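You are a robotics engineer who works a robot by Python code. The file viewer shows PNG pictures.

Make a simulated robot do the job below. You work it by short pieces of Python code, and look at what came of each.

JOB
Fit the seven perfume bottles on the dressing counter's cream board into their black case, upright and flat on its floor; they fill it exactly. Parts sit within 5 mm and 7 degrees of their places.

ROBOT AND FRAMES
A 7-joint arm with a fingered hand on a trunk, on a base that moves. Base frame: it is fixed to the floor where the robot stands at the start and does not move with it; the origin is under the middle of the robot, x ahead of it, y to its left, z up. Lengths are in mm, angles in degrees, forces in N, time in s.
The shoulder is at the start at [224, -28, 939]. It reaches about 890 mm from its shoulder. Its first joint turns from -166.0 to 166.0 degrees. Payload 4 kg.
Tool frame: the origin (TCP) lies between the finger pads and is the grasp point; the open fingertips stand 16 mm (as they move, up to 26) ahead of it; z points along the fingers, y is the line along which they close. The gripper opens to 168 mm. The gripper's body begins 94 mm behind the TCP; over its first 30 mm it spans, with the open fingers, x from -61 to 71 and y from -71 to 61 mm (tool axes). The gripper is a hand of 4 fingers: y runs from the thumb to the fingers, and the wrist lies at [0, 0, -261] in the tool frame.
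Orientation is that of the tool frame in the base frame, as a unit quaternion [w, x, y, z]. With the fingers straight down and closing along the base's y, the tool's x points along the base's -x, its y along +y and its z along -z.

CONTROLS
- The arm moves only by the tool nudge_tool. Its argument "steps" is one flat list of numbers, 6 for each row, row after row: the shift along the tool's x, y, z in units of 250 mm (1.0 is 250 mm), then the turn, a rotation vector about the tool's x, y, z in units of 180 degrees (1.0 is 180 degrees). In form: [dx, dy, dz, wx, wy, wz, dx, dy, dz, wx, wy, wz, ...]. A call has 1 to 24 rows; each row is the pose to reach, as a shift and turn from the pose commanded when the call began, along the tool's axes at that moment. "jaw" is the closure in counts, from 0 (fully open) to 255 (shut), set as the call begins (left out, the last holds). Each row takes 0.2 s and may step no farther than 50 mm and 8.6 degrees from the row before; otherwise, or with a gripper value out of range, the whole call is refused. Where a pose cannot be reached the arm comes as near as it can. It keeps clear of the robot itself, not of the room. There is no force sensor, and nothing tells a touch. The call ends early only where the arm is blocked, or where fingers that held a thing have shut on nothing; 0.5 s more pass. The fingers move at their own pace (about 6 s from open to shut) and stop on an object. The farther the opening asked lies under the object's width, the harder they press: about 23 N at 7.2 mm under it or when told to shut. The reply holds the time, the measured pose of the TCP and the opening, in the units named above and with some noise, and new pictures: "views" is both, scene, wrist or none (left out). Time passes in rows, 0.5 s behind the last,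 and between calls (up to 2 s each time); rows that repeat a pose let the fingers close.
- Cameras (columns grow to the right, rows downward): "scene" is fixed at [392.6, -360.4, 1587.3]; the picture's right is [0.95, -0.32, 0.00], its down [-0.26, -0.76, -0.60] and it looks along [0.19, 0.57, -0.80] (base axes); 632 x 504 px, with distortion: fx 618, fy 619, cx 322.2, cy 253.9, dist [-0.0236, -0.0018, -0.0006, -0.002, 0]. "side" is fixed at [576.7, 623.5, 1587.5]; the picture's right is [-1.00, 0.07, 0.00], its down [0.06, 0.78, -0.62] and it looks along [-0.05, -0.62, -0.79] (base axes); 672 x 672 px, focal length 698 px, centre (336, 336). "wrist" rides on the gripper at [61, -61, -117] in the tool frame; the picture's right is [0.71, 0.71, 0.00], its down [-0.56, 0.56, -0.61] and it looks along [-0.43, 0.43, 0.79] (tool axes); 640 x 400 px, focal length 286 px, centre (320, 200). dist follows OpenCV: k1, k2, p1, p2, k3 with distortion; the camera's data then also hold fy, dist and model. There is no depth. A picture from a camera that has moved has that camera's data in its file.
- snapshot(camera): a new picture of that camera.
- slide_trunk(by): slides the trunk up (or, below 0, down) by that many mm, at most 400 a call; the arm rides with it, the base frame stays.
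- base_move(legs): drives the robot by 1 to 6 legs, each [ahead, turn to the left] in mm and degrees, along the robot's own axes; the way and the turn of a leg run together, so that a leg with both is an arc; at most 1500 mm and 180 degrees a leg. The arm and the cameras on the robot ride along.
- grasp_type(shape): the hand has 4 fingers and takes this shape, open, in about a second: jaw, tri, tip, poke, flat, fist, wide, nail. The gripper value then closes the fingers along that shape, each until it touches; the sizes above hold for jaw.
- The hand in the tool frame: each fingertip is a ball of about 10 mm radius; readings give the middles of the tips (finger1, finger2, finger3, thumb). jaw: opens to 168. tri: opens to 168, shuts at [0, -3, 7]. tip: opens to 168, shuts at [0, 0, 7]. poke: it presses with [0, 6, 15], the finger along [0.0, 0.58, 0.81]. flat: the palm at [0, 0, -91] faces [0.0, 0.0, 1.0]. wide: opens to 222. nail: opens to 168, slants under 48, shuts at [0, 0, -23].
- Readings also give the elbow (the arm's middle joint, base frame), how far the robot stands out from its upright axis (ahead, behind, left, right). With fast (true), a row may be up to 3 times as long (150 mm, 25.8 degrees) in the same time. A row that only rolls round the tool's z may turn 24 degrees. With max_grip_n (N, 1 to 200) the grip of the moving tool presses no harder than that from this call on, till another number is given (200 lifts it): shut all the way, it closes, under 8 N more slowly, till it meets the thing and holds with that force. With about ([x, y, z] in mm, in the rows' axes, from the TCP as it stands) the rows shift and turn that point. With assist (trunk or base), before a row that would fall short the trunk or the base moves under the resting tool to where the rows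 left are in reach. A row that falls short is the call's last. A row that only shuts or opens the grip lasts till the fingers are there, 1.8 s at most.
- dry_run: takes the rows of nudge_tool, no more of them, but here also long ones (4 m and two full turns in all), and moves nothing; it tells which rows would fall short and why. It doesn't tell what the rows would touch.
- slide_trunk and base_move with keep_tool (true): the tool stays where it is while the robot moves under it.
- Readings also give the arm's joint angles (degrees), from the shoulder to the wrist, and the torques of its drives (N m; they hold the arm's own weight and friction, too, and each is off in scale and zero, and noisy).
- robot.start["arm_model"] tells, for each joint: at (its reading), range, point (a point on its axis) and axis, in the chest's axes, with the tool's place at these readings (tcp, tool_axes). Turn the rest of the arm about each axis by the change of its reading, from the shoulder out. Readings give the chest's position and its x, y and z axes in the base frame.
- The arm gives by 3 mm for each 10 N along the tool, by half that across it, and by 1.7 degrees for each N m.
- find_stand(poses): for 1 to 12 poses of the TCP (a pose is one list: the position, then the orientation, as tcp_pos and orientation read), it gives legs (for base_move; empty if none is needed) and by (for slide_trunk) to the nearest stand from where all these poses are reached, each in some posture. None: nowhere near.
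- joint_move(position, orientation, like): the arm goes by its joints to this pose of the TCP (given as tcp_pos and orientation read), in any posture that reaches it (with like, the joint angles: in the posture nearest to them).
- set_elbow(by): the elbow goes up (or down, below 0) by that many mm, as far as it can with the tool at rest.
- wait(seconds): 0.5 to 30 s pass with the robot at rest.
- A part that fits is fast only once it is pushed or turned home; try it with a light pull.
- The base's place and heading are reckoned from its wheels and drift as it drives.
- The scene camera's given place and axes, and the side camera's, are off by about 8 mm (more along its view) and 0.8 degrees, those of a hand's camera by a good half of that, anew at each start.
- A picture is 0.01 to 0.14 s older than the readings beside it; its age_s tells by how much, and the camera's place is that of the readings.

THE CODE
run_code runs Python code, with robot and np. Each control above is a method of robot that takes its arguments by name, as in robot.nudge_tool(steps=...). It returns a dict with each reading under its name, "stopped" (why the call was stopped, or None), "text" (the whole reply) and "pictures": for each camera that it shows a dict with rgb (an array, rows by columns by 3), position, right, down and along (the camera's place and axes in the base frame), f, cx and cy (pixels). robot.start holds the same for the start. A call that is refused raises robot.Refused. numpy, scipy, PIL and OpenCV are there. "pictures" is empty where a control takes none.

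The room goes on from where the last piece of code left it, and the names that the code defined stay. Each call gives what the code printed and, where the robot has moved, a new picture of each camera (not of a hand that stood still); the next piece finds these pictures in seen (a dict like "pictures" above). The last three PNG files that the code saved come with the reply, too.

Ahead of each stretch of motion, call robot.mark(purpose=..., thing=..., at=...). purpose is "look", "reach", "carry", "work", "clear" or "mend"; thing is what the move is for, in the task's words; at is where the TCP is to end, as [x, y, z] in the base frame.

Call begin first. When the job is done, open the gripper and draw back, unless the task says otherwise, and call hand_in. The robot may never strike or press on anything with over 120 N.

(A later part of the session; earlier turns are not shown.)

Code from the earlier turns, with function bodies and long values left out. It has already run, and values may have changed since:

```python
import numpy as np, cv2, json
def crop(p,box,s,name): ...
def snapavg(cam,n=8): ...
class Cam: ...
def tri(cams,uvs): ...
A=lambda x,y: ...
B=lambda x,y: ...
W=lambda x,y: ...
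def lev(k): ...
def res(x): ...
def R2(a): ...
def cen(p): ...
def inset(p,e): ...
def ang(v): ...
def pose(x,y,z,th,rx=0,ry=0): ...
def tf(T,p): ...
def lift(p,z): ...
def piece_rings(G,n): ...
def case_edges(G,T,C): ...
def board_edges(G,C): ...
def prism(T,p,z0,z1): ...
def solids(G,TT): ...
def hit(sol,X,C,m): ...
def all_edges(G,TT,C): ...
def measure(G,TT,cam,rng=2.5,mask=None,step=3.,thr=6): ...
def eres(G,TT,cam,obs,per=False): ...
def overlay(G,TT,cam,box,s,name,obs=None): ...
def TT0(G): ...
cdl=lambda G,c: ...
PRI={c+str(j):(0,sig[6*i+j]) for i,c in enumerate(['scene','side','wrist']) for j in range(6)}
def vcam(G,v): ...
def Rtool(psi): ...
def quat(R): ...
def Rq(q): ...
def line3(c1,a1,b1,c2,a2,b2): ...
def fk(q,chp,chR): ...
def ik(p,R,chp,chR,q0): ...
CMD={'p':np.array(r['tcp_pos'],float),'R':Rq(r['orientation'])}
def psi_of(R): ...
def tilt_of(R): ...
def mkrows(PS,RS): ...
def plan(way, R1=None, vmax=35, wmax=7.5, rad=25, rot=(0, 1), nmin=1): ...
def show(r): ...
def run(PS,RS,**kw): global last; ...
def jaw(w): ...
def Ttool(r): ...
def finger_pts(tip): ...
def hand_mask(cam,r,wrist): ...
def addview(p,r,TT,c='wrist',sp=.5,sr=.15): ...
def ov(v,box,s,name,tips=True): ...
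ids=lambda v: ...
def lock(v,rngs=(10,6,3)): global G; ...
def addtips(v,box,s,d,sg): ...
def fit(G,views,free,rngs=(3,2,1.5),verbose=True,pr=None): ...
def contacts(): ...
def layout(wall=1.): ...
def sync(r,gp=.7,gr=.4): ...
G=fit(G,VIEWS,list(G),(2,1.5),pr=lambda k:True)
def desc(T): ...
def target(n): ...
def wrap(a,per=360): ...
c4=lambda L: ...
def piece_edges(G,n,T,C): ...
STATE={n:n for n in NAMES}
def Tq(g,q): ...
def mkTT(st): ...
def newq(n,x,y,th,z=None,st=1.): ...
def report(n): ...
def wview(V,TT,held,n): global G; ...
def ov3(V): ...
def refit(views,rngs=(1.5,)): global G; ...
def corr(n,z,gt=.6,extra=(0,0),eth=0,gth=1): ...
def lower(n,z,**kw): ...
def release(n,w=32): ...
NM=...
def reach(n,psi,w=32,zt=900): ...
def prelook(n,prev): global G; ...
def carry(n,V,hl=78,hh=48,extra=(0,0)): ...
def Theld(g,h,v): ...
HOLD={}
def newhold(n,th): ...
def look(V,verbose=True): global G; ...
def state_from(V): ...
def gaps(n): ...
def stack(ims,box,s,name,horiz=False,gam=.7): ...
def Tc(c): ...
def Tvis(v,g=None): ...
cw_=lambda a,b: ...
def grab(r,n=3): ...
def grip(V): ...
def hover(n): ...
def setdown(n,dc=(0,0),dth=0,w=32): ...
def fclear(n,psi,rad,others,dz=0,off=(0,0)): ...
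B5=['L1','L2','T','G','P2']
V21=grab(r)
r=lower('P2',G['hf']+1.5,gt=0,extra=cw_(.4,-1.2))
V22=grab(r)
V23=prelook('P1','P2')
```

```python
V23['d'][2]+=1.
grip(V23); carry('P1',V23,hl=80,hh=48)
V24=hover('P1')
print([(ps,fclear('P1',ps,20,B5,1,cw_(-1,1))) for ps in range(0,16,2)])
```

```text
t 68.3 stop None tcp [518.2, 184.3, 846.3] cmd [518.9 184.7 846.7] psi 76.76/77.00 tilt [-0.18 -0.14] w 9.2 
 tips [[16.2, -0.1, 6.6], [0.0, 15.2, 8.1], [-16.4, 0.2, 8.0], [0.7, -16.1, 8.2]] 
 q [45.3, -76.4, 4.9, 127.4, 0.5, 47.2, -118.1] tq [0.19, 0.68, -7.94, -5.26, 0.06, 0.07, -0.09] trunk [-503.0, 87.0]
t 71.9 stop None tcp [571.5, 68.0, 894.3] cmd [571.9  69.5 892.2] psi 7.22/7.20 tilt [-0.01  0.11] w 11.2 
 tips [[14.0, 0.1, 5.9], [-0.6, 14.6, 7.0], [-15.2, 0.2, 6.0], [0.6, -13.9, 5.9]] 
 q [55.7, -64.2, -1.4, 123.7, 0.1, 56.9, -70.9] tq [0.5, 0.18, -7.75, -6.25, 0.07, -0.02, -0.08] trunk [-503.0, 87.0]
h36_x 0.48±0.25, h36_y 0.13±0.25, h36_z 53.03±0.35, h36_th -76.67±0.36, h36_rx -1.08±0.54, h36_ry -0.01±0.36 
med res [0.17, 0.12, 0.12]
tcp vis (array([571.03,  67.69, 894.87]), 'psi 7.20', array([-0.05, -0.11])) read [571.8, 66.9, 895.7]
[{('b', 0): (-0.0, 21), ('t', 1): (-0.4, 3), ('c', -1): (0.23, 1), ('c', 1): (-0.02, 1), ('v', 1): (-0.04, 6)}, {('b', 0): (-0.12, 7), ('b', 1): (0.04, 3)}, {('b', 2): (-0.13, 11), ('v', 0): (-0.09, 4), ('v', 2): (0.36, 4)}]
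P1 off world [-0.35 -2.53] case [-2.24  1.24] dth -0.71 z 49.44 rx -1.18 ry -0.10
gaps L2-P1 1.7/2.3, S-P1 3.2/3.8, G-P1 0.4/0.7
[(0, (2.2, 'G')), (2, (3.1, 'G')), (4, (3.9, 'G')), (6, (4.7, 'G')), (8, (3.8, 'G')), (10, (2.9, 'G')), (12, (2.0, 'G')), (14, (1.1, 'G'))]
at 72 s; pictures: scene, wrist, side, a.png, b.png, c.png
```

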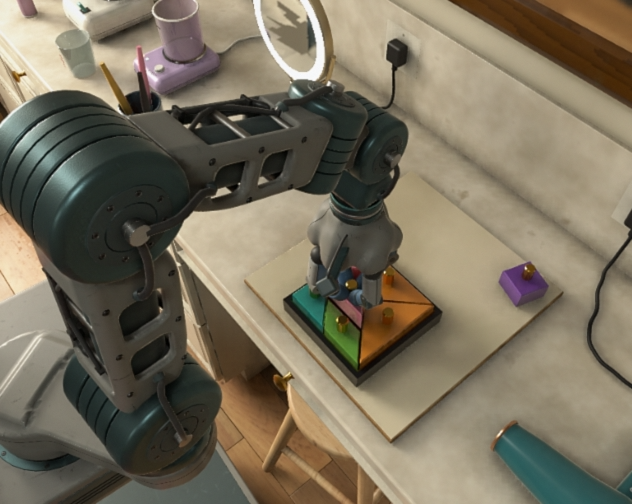

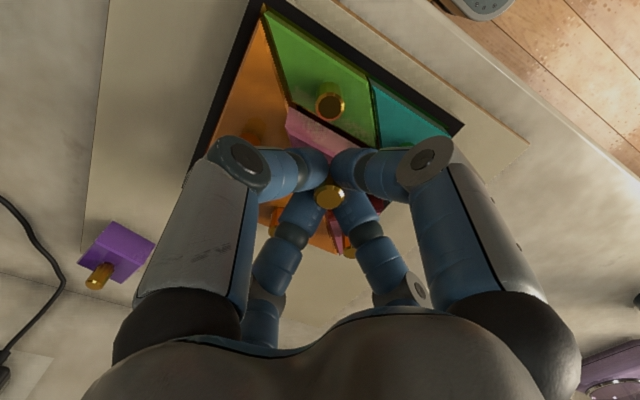

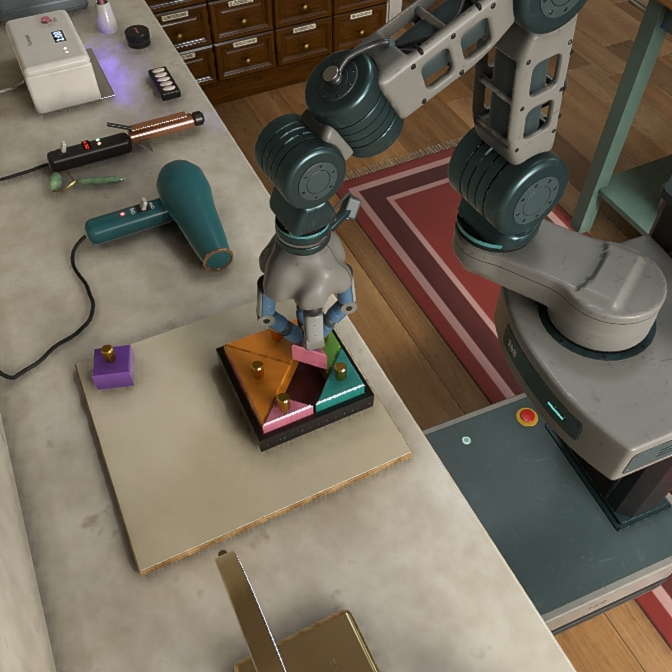

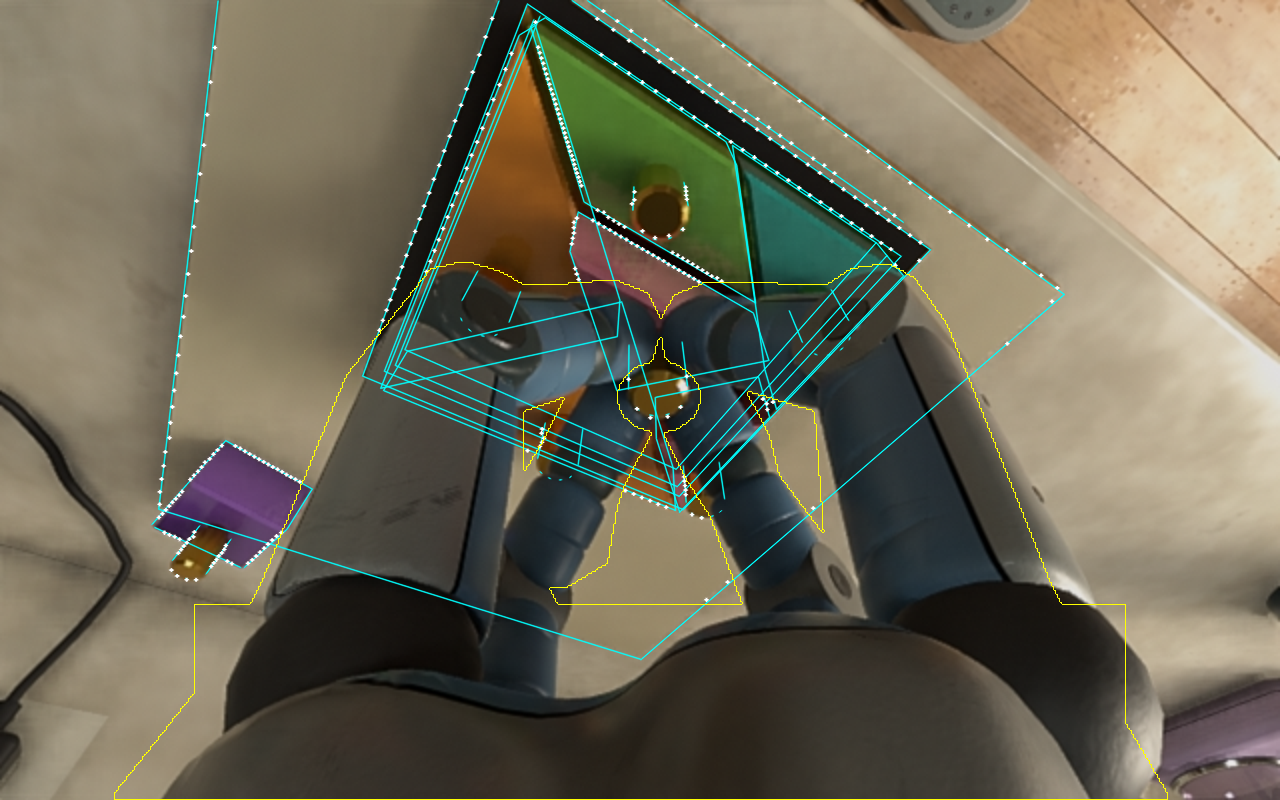

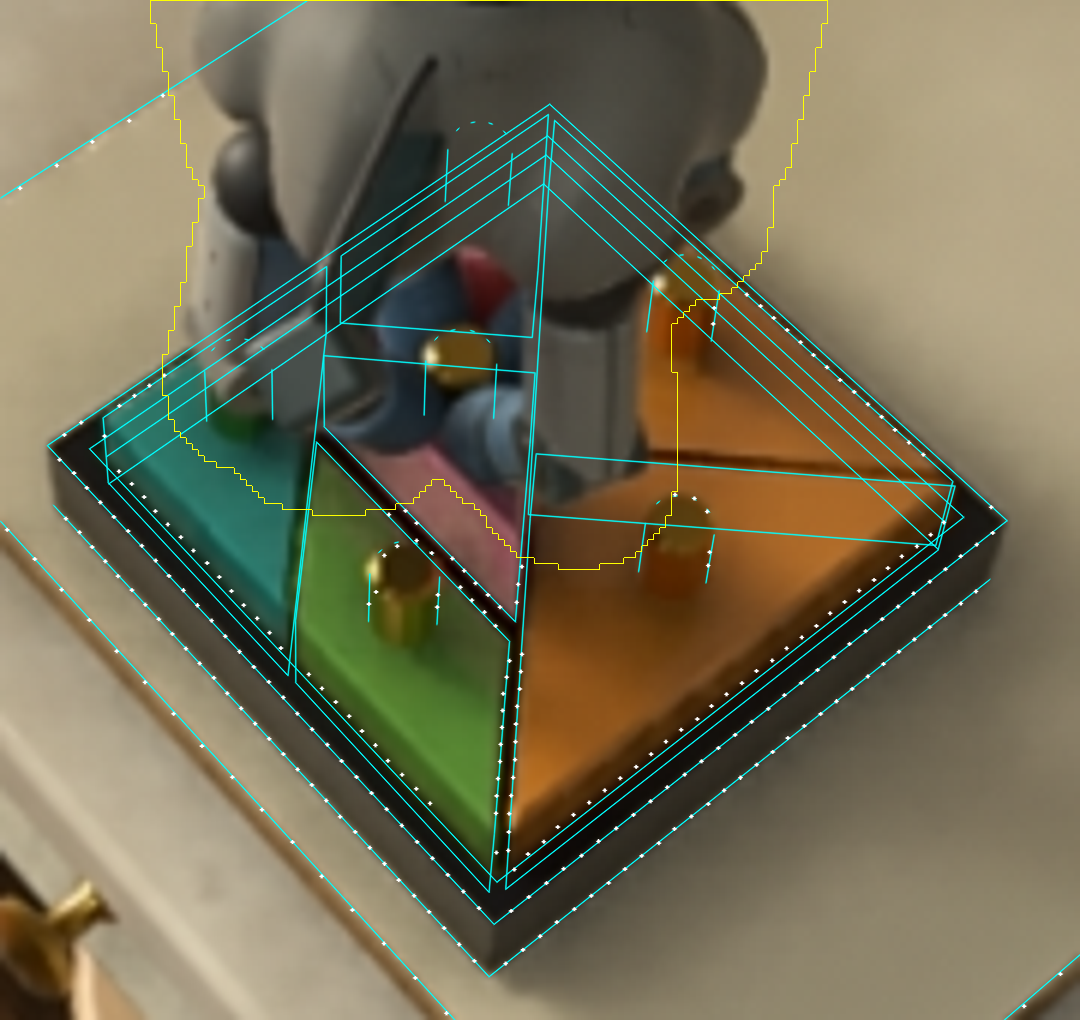

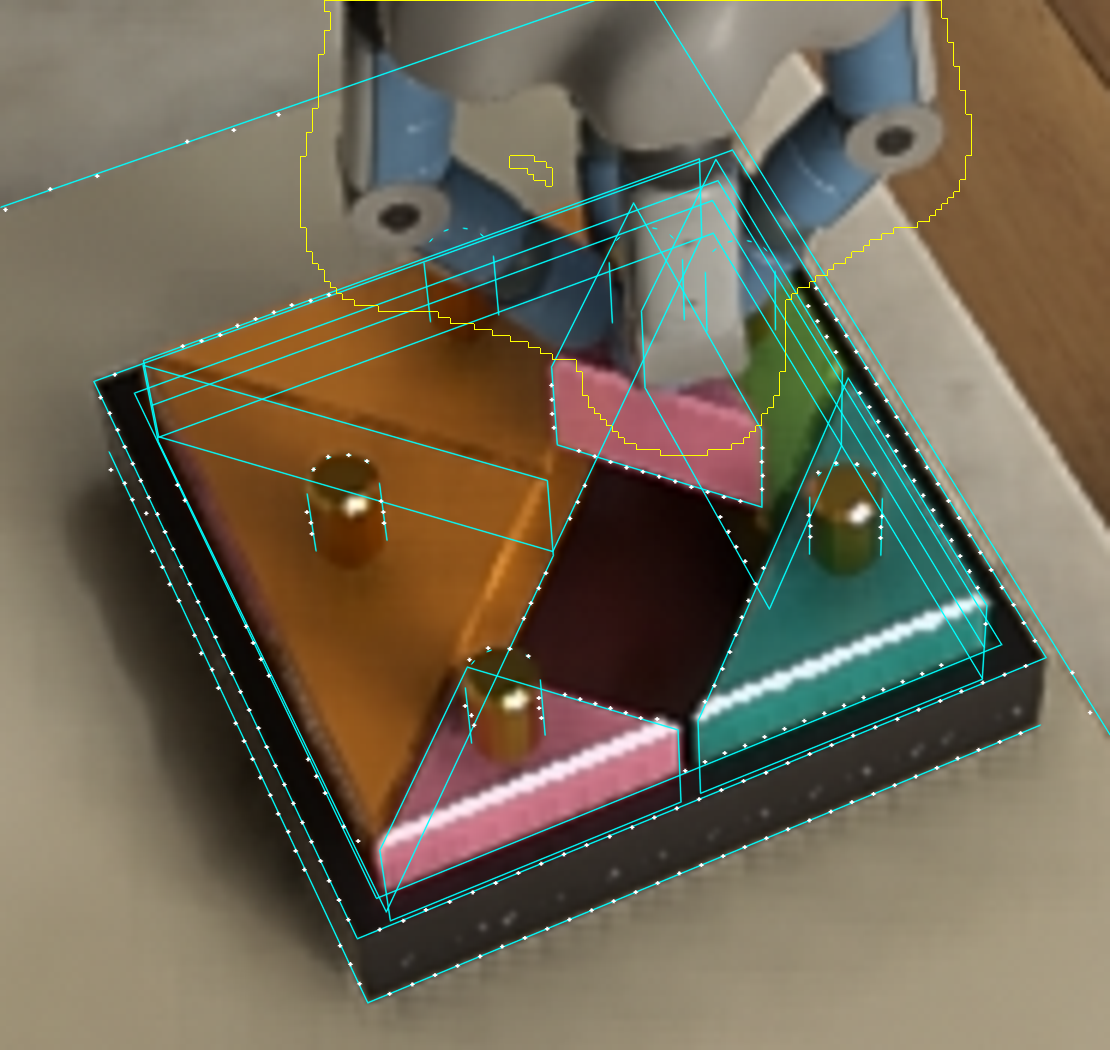

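```python
r=lower('P1',30,gt=.85,extra=cw_(-.3,0))
V25=grab(r); look(V25); gaps('P1'); stack([V25['side']],(205,290,385,460),6,'a.png'); stack([V25['wrist']],(180,0,480,230),4,'b.png')
```

```text
t 73.6 stop None tcp [570.4, 69.7, 873.9] cmd [572.5  70.8 872.8] psi 8.03/7.91 tilt [0.18 0.7 ] w 11.3 
 tips [[14.0, 0.1, 5.9], [-0.6, 14.6, 7.0], [-15.2, 0.2, 6.0], [0.6, -13.9, 5.9]] 
 q [55.8, -64.0, 0.8, 125.7, -0.9, 52.3, -71.2] tq [-0.04, 0.33, -8.25, -6.2, 0.04, -0.03, -0.06] trunk [-503.0, 87.0]
h36_x 0.59±0.20, h36_y 0.26±0.21, h36_z 53.19±0.26, h36_th -76.57±0.32, h36_rx -1.12±0.47, h36_ry 0.10±0.29 
med res [0.17, 0.12, 0.12, 0.21, 0.12, 0.12]
tcp vis (array([571.78,  70.66, 875.53]), 'psi 8.03', array([0.07, 0.52])) read [571.5, 70.7, 876.2]
[{('t', 1): (-0.02, 3), ('c', -1): (0.21, 1), ('c', 1): (0.58, 1), ('v', 1): (-0.04, 3)}, {('v', 1): (-0.19, 2)}, {('b', 2): (-0.12, 11), ('v', 0): (-0.18, 2), ('v', 2): (0.57, 2)}]
P1 off world [0.53 1.13] case [ 0.86 -0.9 ] dth 0.22 z 29.94 rx -0.60 ry -0.12
gaps L2-P1 2.6/2.5, S-P1 0.0/-0.1, G-P1 3.1/2.3
at 74 s; pictures: scene, wrist, side, a.png, b.png
```

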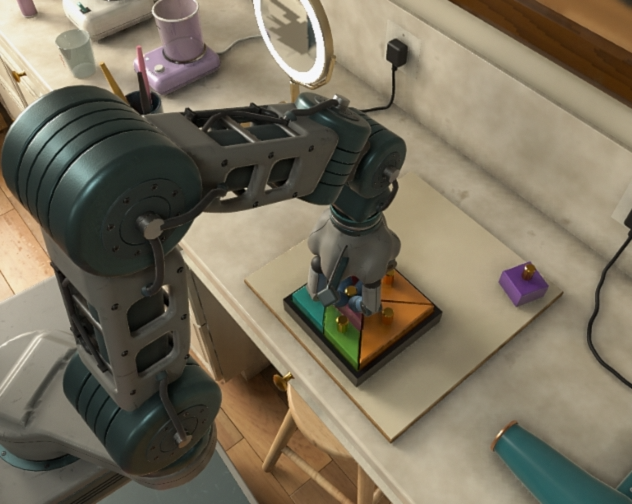

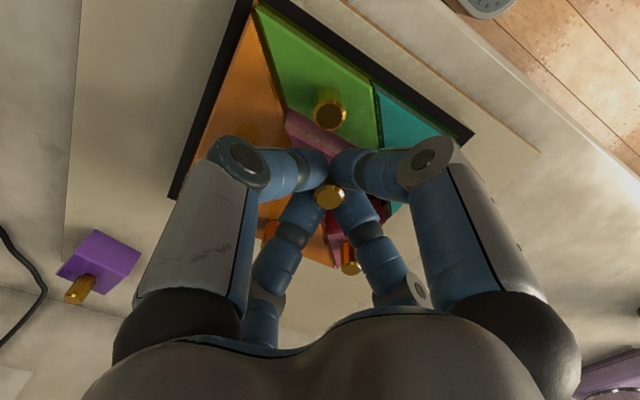

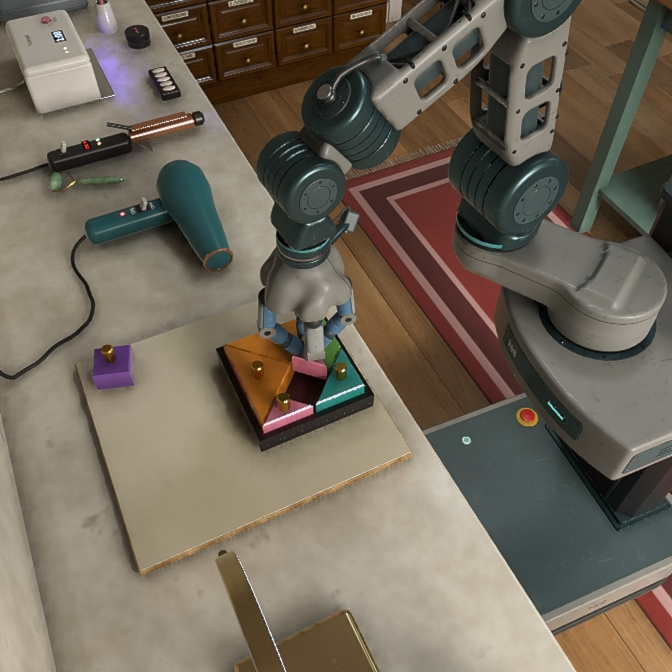

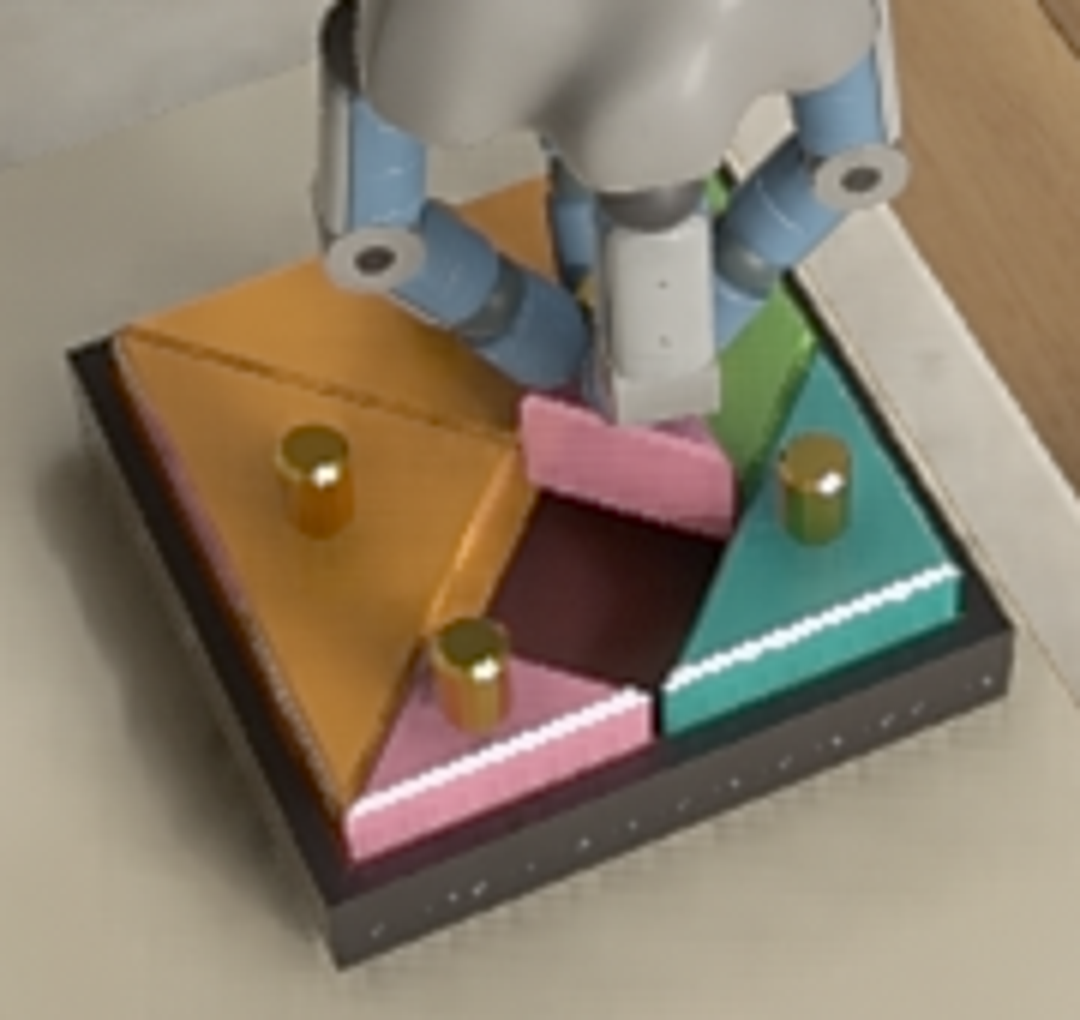

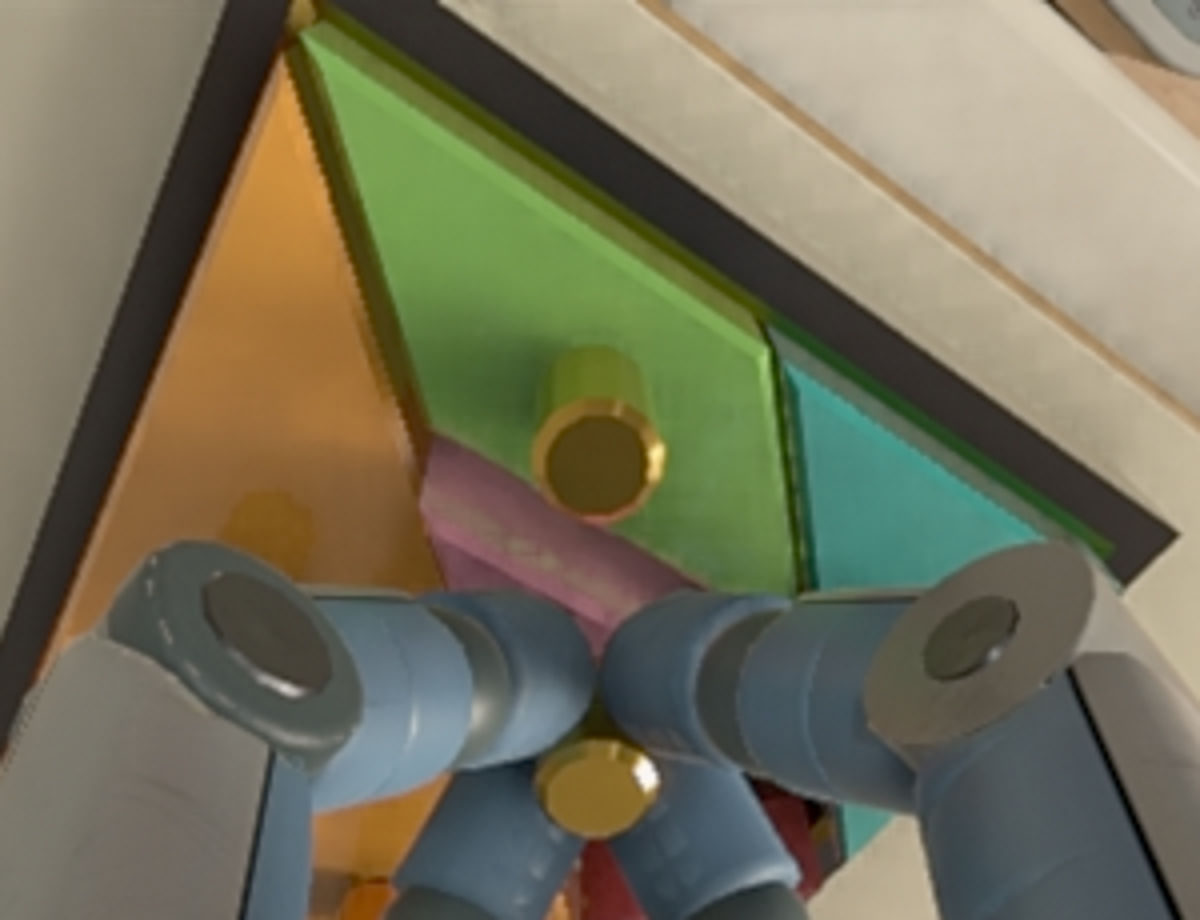

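```python
r=lower('P1',G['hf']+1.5,gt=.6,extra=cw_(-1.2,.6))
V26=grab(r); look(V26); gaps('P1'); stack([V26['side']],(205,290,385,460),6,'a.png'); stack([V26['wrist']],(180,0,480,230),4,'b.png')
```

```text
t 75.3 stop None tcp [570.1, 65.4, 858.8] cmd [571.9  68.  856.2] psi 7.57/7.68 tilt [-0.32  1.36] w 11.4 
 tips [[14.0, 0.1, 5.9], [-0.6, 14.6, 7.0], [-15.2, 0.2, 6.0], [0.6, -13.9, 5.9]] 
 q [56.7, -63.2, 2.8, 127.1, -2.0, 49.0, -71.5] tq [0.11, 0.23, -8.14, -6.03, 0.0, -0.03, -0.05] trunk [-503.0, 87.0]
h36_x 0.60±0.17, h36_y 0.25±0.18, h36_z 53.11±0.22, h36_th -76.60±0.30, h36_rx -1.15±0.41, h36_ry 0.13±0.25 
med res [0.16, 0.12, 0.12, 0.2, 0.12, 0.12, 0.13, 0.11, 0.12]
tcp vis (array([571.18,  65.18, 859.05]), 'psi 7.52', array([-0.21,  1.31])) read [571.5, 64.6, 859.3]
[{('c', -1): (0.1, 1), ('c', 1): (-0.02, 1)}, {}, {('b', 2): (0.11, 10)}]
P1 off world [-0.36 -3.67] case [-3.29  1.66] dth -0.32 z 13.54 rx 0.16 ry 0.19
gaps L2-P1 1.4/1.7, S-P1 4.5/4.7, G-P1 0.2/0.0
at 75 s; pictures: scene, wrist, side, a.png, b.png
```

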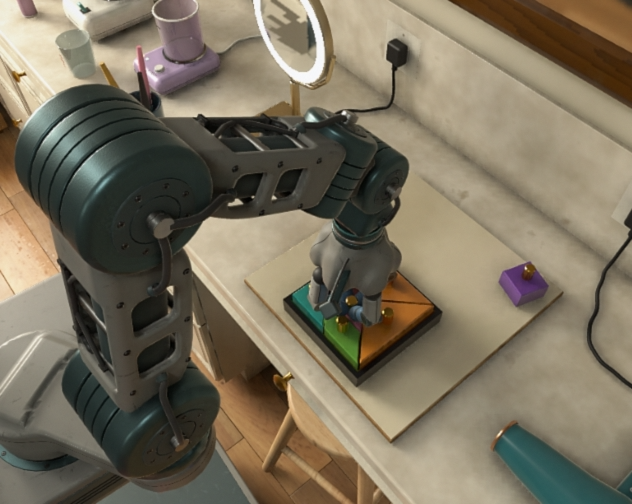

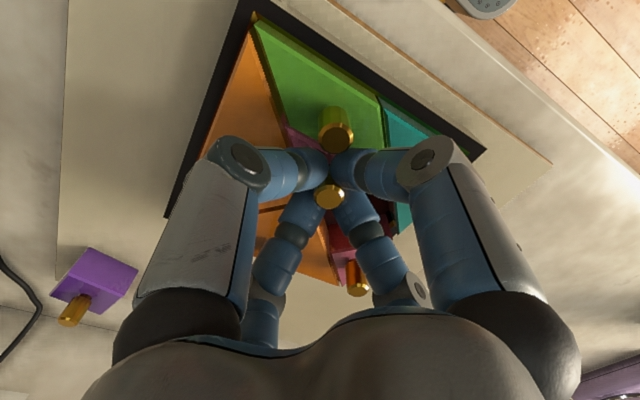

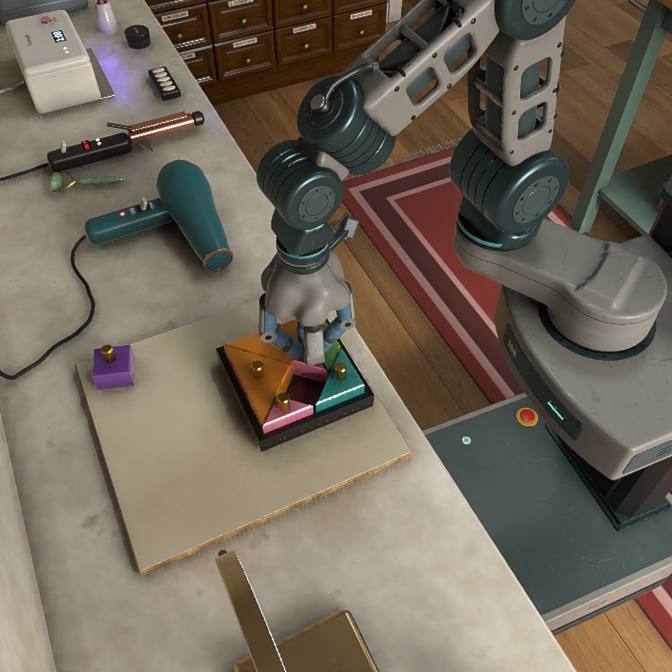

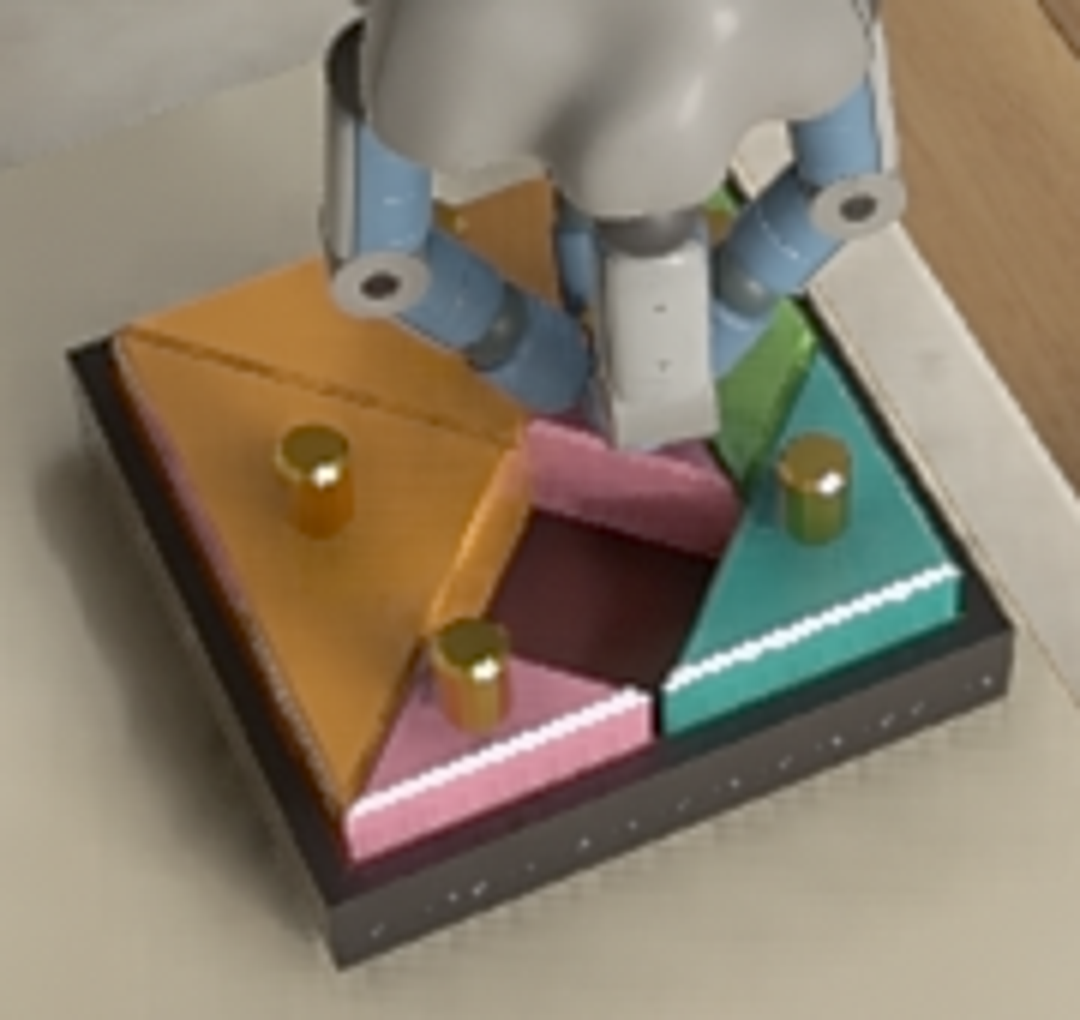

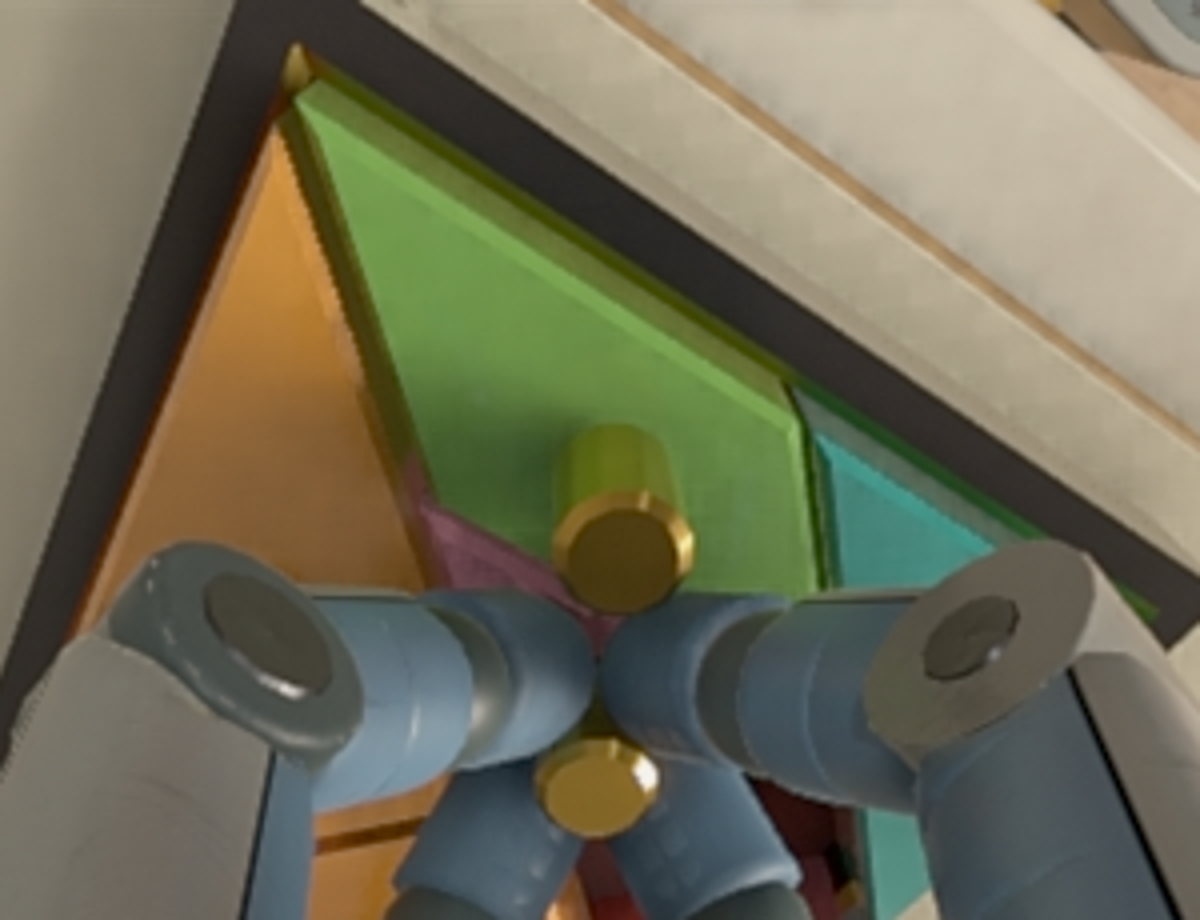

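```python
setdown('P1',(1.8,-.9),.2,w=29)
tab=[(fclear('S',ps,22,B5+['P1'],4),ps) for ps in range(15,36)]; print(tab)
psS=max(tab)[1]-wrap(target('S')[1]-G['Sth'],90); print(psS)
def reach(n,psi,w=32,zt=900,dz=0):
    sync(last,.8,.3); q=STATE[n]; x,y=G[q+'x'],G[q+'y']; z=G['zb']+52+dz
    robot.mark(purpose='reach',thing=NM[n],at=[x,y,z])
    D=np.hypot(x-CMD['p'][0],y-CMD['p'][1]); up=zt-CMD['p'][2]; tot=up+D+zt-z-14
    return run(*plan([(*CMD['p'][:2],zt),(x,y,zt),(x,y,z)],Rtool(psi),vmax=28,rad=16,rot=(30/tot,1-28/tot)),jaw=jaw(w))
reach('S',psS,w=33,zt=903,dz=3.5)
V27=prelook('S','P1'); gaps(None); ov3(V27)
```

```text
t 76.0 stop None tcp [571.3, 67.9, 856.9] cmd [572.1  70.  854.2] psi 7.57/7.88 tilt [-0.21  1.36] w 11.4 
 tips [[14.0, 0.1, 5.9], [-0.6, 14.6, 7.0], [-15.2, 0.2, 6.0], [0.6, -13.9, 5.9]] 
 q [56.4, -63.4, 3.0, 127.3, -1.9, 48.6, -71.2] tq [-0.31, 0.25, -8.11, -5.44, -0.01, -0.12, -0.05] trunk [-503.0, 87.0]
t 77.0 stop None tcp [571.3, 68.0, 856.7] cmd [572.1  70.  854.2] psi 7.57/7.88 tilt [-0.32  1.36] w 31.3 
 tips [[24.2, 0.2, 5.3], [0.4, 24.9, 5.7], [-23.5, 0.5, 5.5], [-0.6, -23.8, 5.8]] 
 q [56.4, -63.4, 3.0, 127.3, -1.9, 48.6, -71.2] tq [0.12, 0.52, -8.17, -5.69, -0.05, -0.03, -0.07] trunk [-503.0, 87.0]
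[((-0.5, 'T'), 15), ((-0.3, 'T'), 16), ((0.0, 'T'), 17), ((0.3, 'T'), 18), ((0.6, 'T'), 19), ((0.9, 'T'), 20), ((1.2, 'T'), 21), ((1.6, 'T'), 22), ((2.0, 'T'), 23), ((2.4, 'T'), 24), ((2.8, 'T'), 25), ((3.2, 'T'), 26), ((3.5, 'P2'), 27), ((3.0, 'P2'), 28), ((2.5, 'P2'), 29), ((2.0, 'P2'), 30), ((1.5, 'P2'), 31), ((1.0, 'P2'), 32), ((0.5, 'P2'), 33), ((0.1, 'P2'), 34), ((-0.4, 'P2'), 35)]
54.78647885334679
t 80.5 stop None tcp [835.5, 45.2, 847.1] cmd [836.9  44.1 847.9] psi 54.67/54.79 tilt [-0.15 -0.21] w 34.1 
 tips [[26.4, -0.4, 7.0], [-0.3, 25.4, 6.6], [-25.8, -0.5, 5.7], [0.2, -26.7, 5.6]] 
 q [39.6, -29.2, 49.5, 56.9, 0.0, 72.9, -137.2] tq [0.45, -0.06, -17.16, -6.51, 0.15, -0.16, -0.03] trunk [-503.0, 87.0]
q3L1_x 638.51±0.15, q3L1_y 94.89±0.19, q3L1_th 111.38±0.26, q20L2_x 612.45±0.22, q20L2_y 34.00±0.21, q20L2_th 21.24±0.25, q25T_x 531.71±0.18, q25T_y 105.15±0.30, q25T_th 65.84±0.33, q30G_x 549.99±0.22, q30G_y 41.83±0.32, q30G_th -69.30±0.37, q40P1_x 571.79±0.29, q40P1_y 67.75±0.27, q40P1_th -68.92±0.48, q35P2_x 606.47±0.28, q35P2_y 146.77±0.28, q35P2_th -158.58±0.47 
med res [0.1, 0.1, 0.12]
L1 off world [ 0.91 -0.06] case [-0.38 -0.83] dth 0.14
L2 off world [ 1.55 -0.31] case [-0.85 -1.33] dth -0.00
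T off world [-1.29  0.35] case [0.8  1.08] dth -0.40
G off world [-0.96 -0.59] case [-0.2   1.11] dth -0.54
P1 off world [-0.12 -1.7 ] case [-1.54  0.73] dth -0.16
P2 off world [1.07 1.25] case [ 0.78 -1.46] dth 0.17
to cap [ 1.15  0.52 -3.18] (array([835.76,  43.62, 847.59]), 'psi 54.64', array([-0.22, -0.23]))
gaps L1-K -0.3/0.0, L1-S 2.0/2.1, L1-P2 1.5/1.5, L1-L2 0.9/1.1, L2-K -0.2/-0.2, L2-G 3.4/3.8, L2-P1 2.1/2.2, T-S 2.5/2.2, T-G 2.2/2.3, T-K 0.3/-0.1, T-K -0.1/-0.6, S-P1 2.7/2.8, S-P2 2.8/2.6, G-K -0.1/-0.8, G-P1 1.5/1.1, P2-K -0.1/0.1
at 80 s; pictures: scene, wrist, side, a.png, b.png, c.png
```

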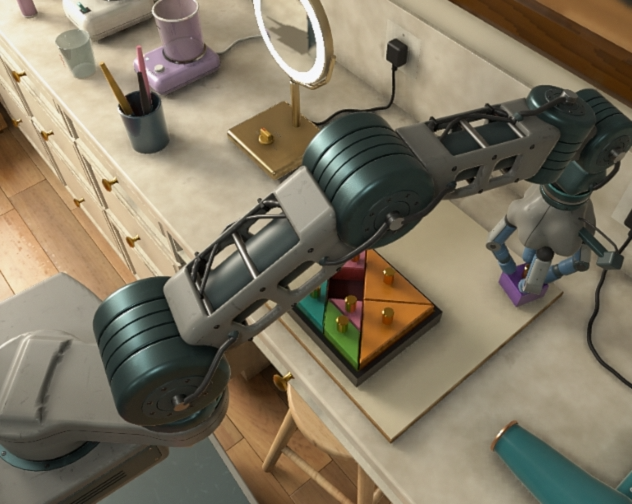

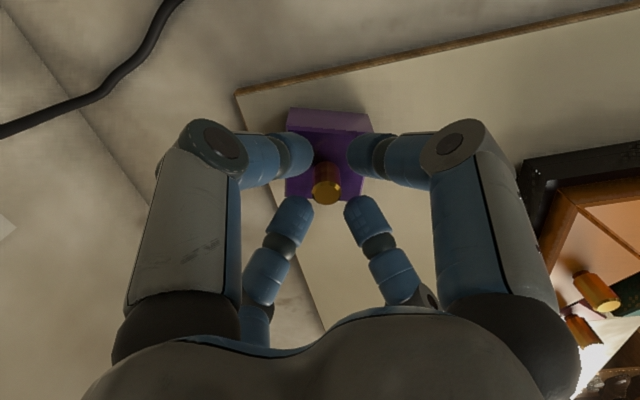

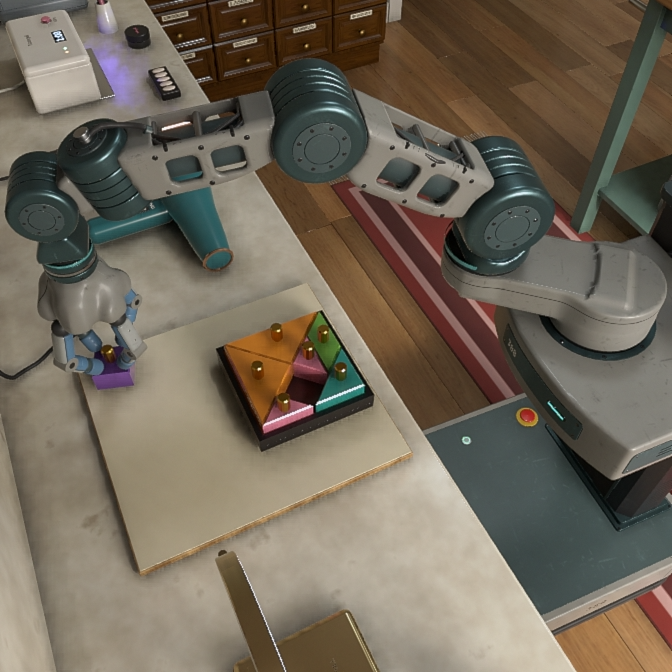

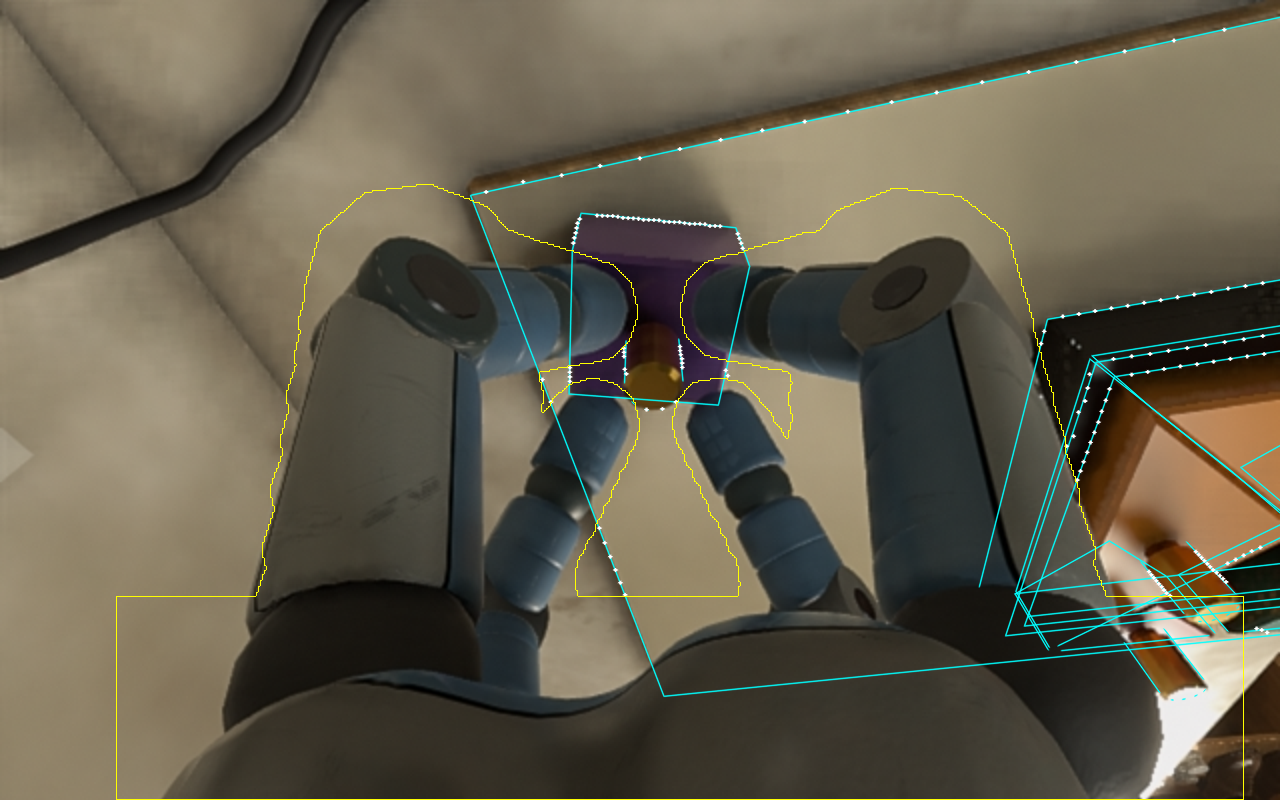

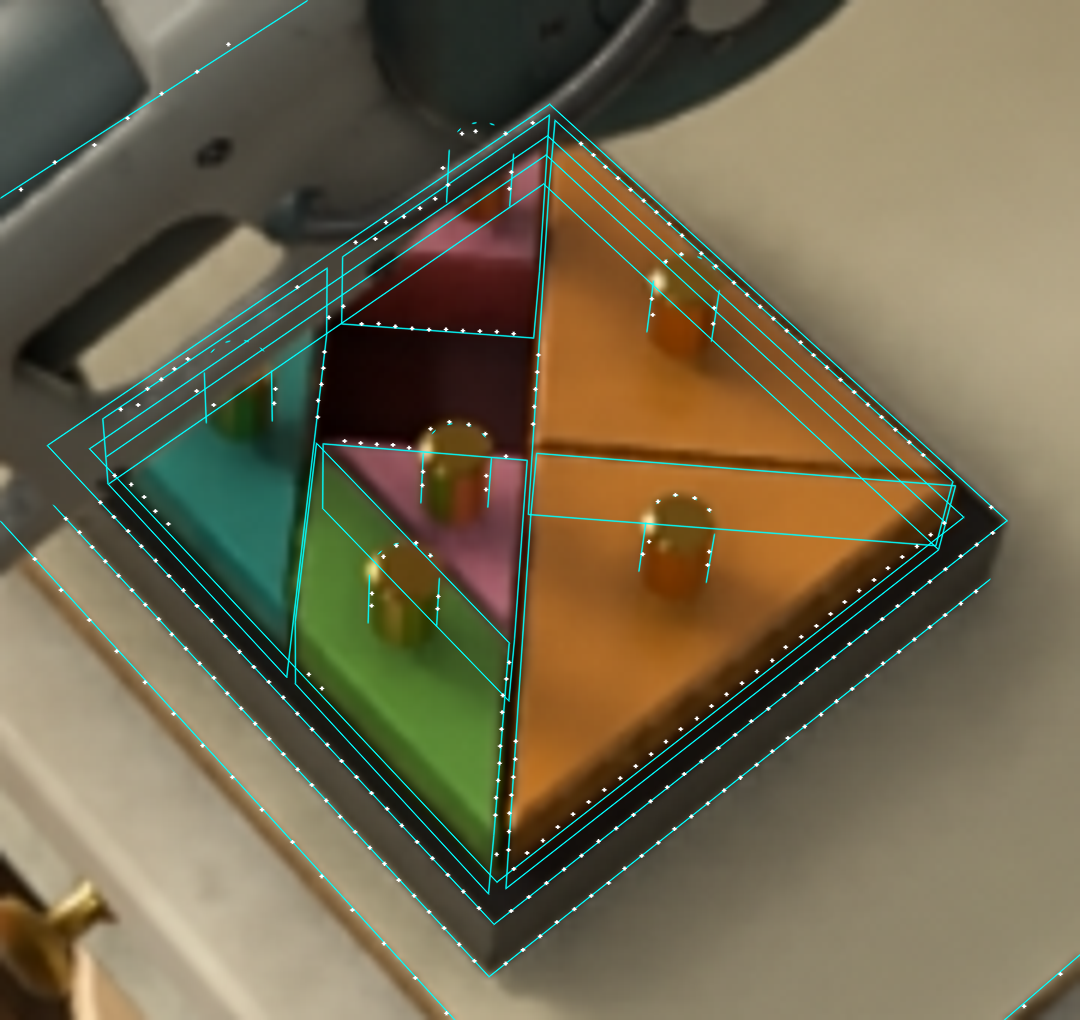

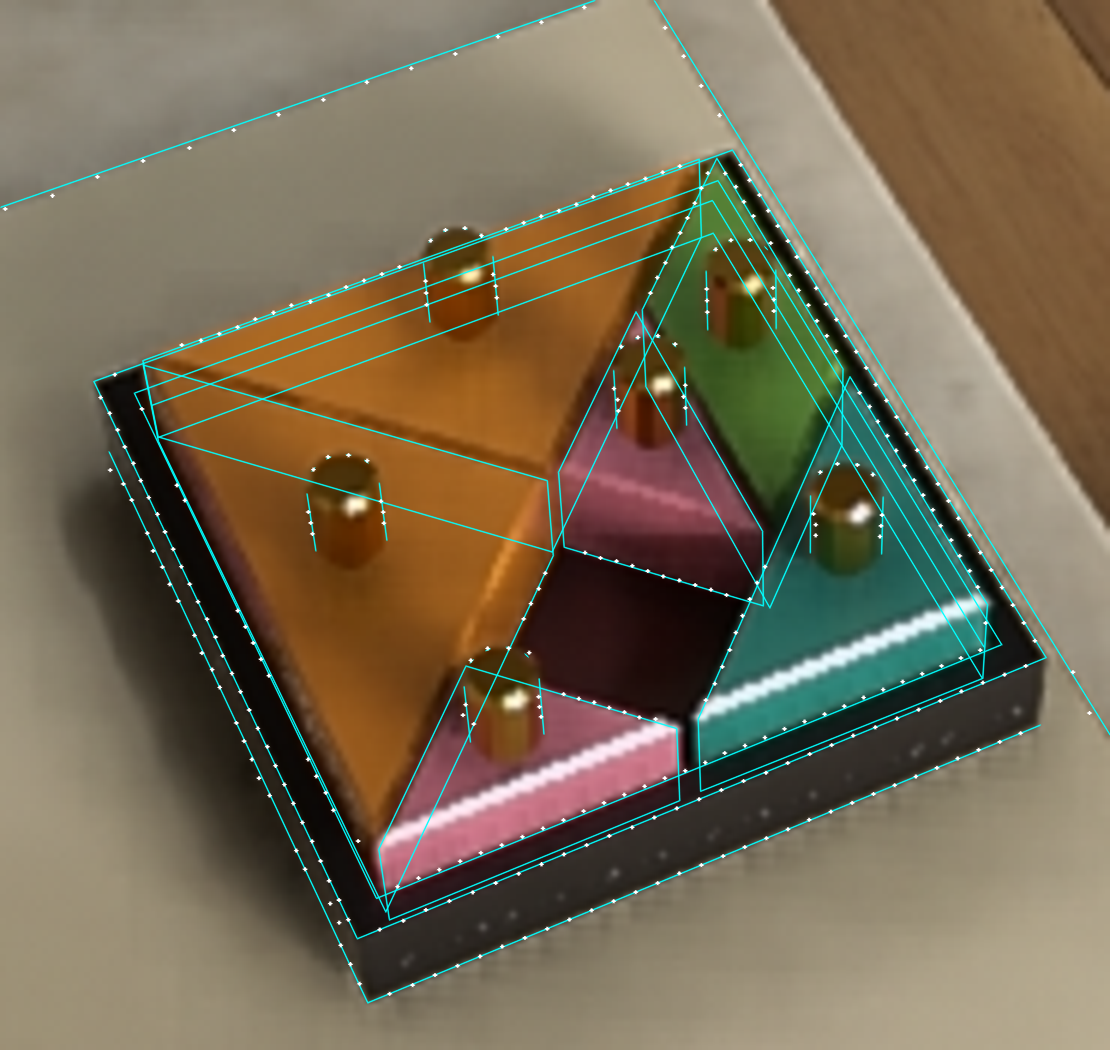

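```python
V27['d'][2]+=3.5
grip(V27)
n='S'; CMD['p']=np.array([G['Sx'],G['Sy'],G['zb']+55.3]); z0=CMD['p'][2]
xy,th=target(n); dth=wrap(th-G['Sth'],90); hl,hh=79,48
robot.mark(purpose='carry',thing=NM[n],at=[*xy,z0+12])
tot=hl+np.linalg.norm(xy-CMD['p'][:2])+hl-hh-16; Rz=np.eye(3);Rz[:2,:2]=R2(dth)
r=run(*plan([CMD['p']+[-8,0,hl],(*xy,z0+hl),(*xy,z0+hh)],Rz@CMD['R'],vmax=24,wmax=7,rad=20,rot=(55/tot,1-30/tot)))
V28=grab(last); newhold('S',th-psi_of(CMD['R'])); G[HOLD['h']+'z']=55.; PRI[HOLD['h']+'z']=(55,1.2)
look(V28); gaps('S'); ov3(V28)
```

```text
t 81.5 stop None tcp [837.2, 45.8, 848.6] cmd [838.   44.4 848. ] psi 54.67/54.79 tilt [-0.05 -0.15] w 12.9 
 tips [[17.5, 0.1, 7.3], [0.2, 16.2, 7.1], [-16.5, -0.4, 7.1], [0.6, -16.7, 7.7]] 
 q [39.2, -28.8, 49.8, 56.2, 0.0, 73.3, -137.2] tq [-0.06, 0.35, -16.7, -6.5, 0.03, -0.02, -0.08] trunk [-503.0, 87.0]
t 85.4 stop None tcp [579.1, 112.6, 894.5] cmd [581.1 110.8 895.7] psi 27.07/27.00 tilt [-0.11 -0.03] w 12.9 
 tips [[16.0, 0.0, 6.4], [0.1, 12.8, 5.8], [-12.9, -0.1, 6.6], [0.4, -15.6, 6.0]] 
 q [51.6, -65.7, 2.7, 119.2, 0.3, 57.4, -85.3] tq [0.0, 0.64, -8.96, -6.91, -0.07, 0.04, -0.12] trunk [-503.0, 87.0]
h41_x 0.11±0.32, h41_y -0.10±0.29, h41_z 55.48±0.36, h41_th -50.72±0.35, h41_rx -0.87±0.52, h41_ry 1.16±0.53 
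med res [0.15, 0.11, 0.11]
tcp vis (array([580.81, 111.66, 894.45]), 'psi 26.99', array([-0.15, -0.13])) read [581.7, 112.6, 895.7]
[{('b', 0): (-0.01, 26), ('t', 1): (-0.13, 4), ('t', 3): (-0.35, 1), ('v', 0): (0.49, 7), ('v', 1): (-0.03, 6)}, {('b', 0): (0.38, 6), ('t', 1): (-0.0, 2), ('v', 0): (-0.76, 2), ('v', 1): (-0.2, 3)}, {('b', 2): (-0.08, 8), ('b', 3): (-0.02, 4), ('v', 2): (0.33, 4)}]
S off world [-0.8  -0.44] case [-0.12  0.9 ] dth 0.02 z 46.59 rx -1.44 ry 0.79
gaps L1-S 2.6/2.7, T-S 2.0/1.6, S-P1 1.9/2.1, S-P2 3.5/3.4
at 85 s; pictures: scene, wrist, side, a.png, b.png, c.png
```

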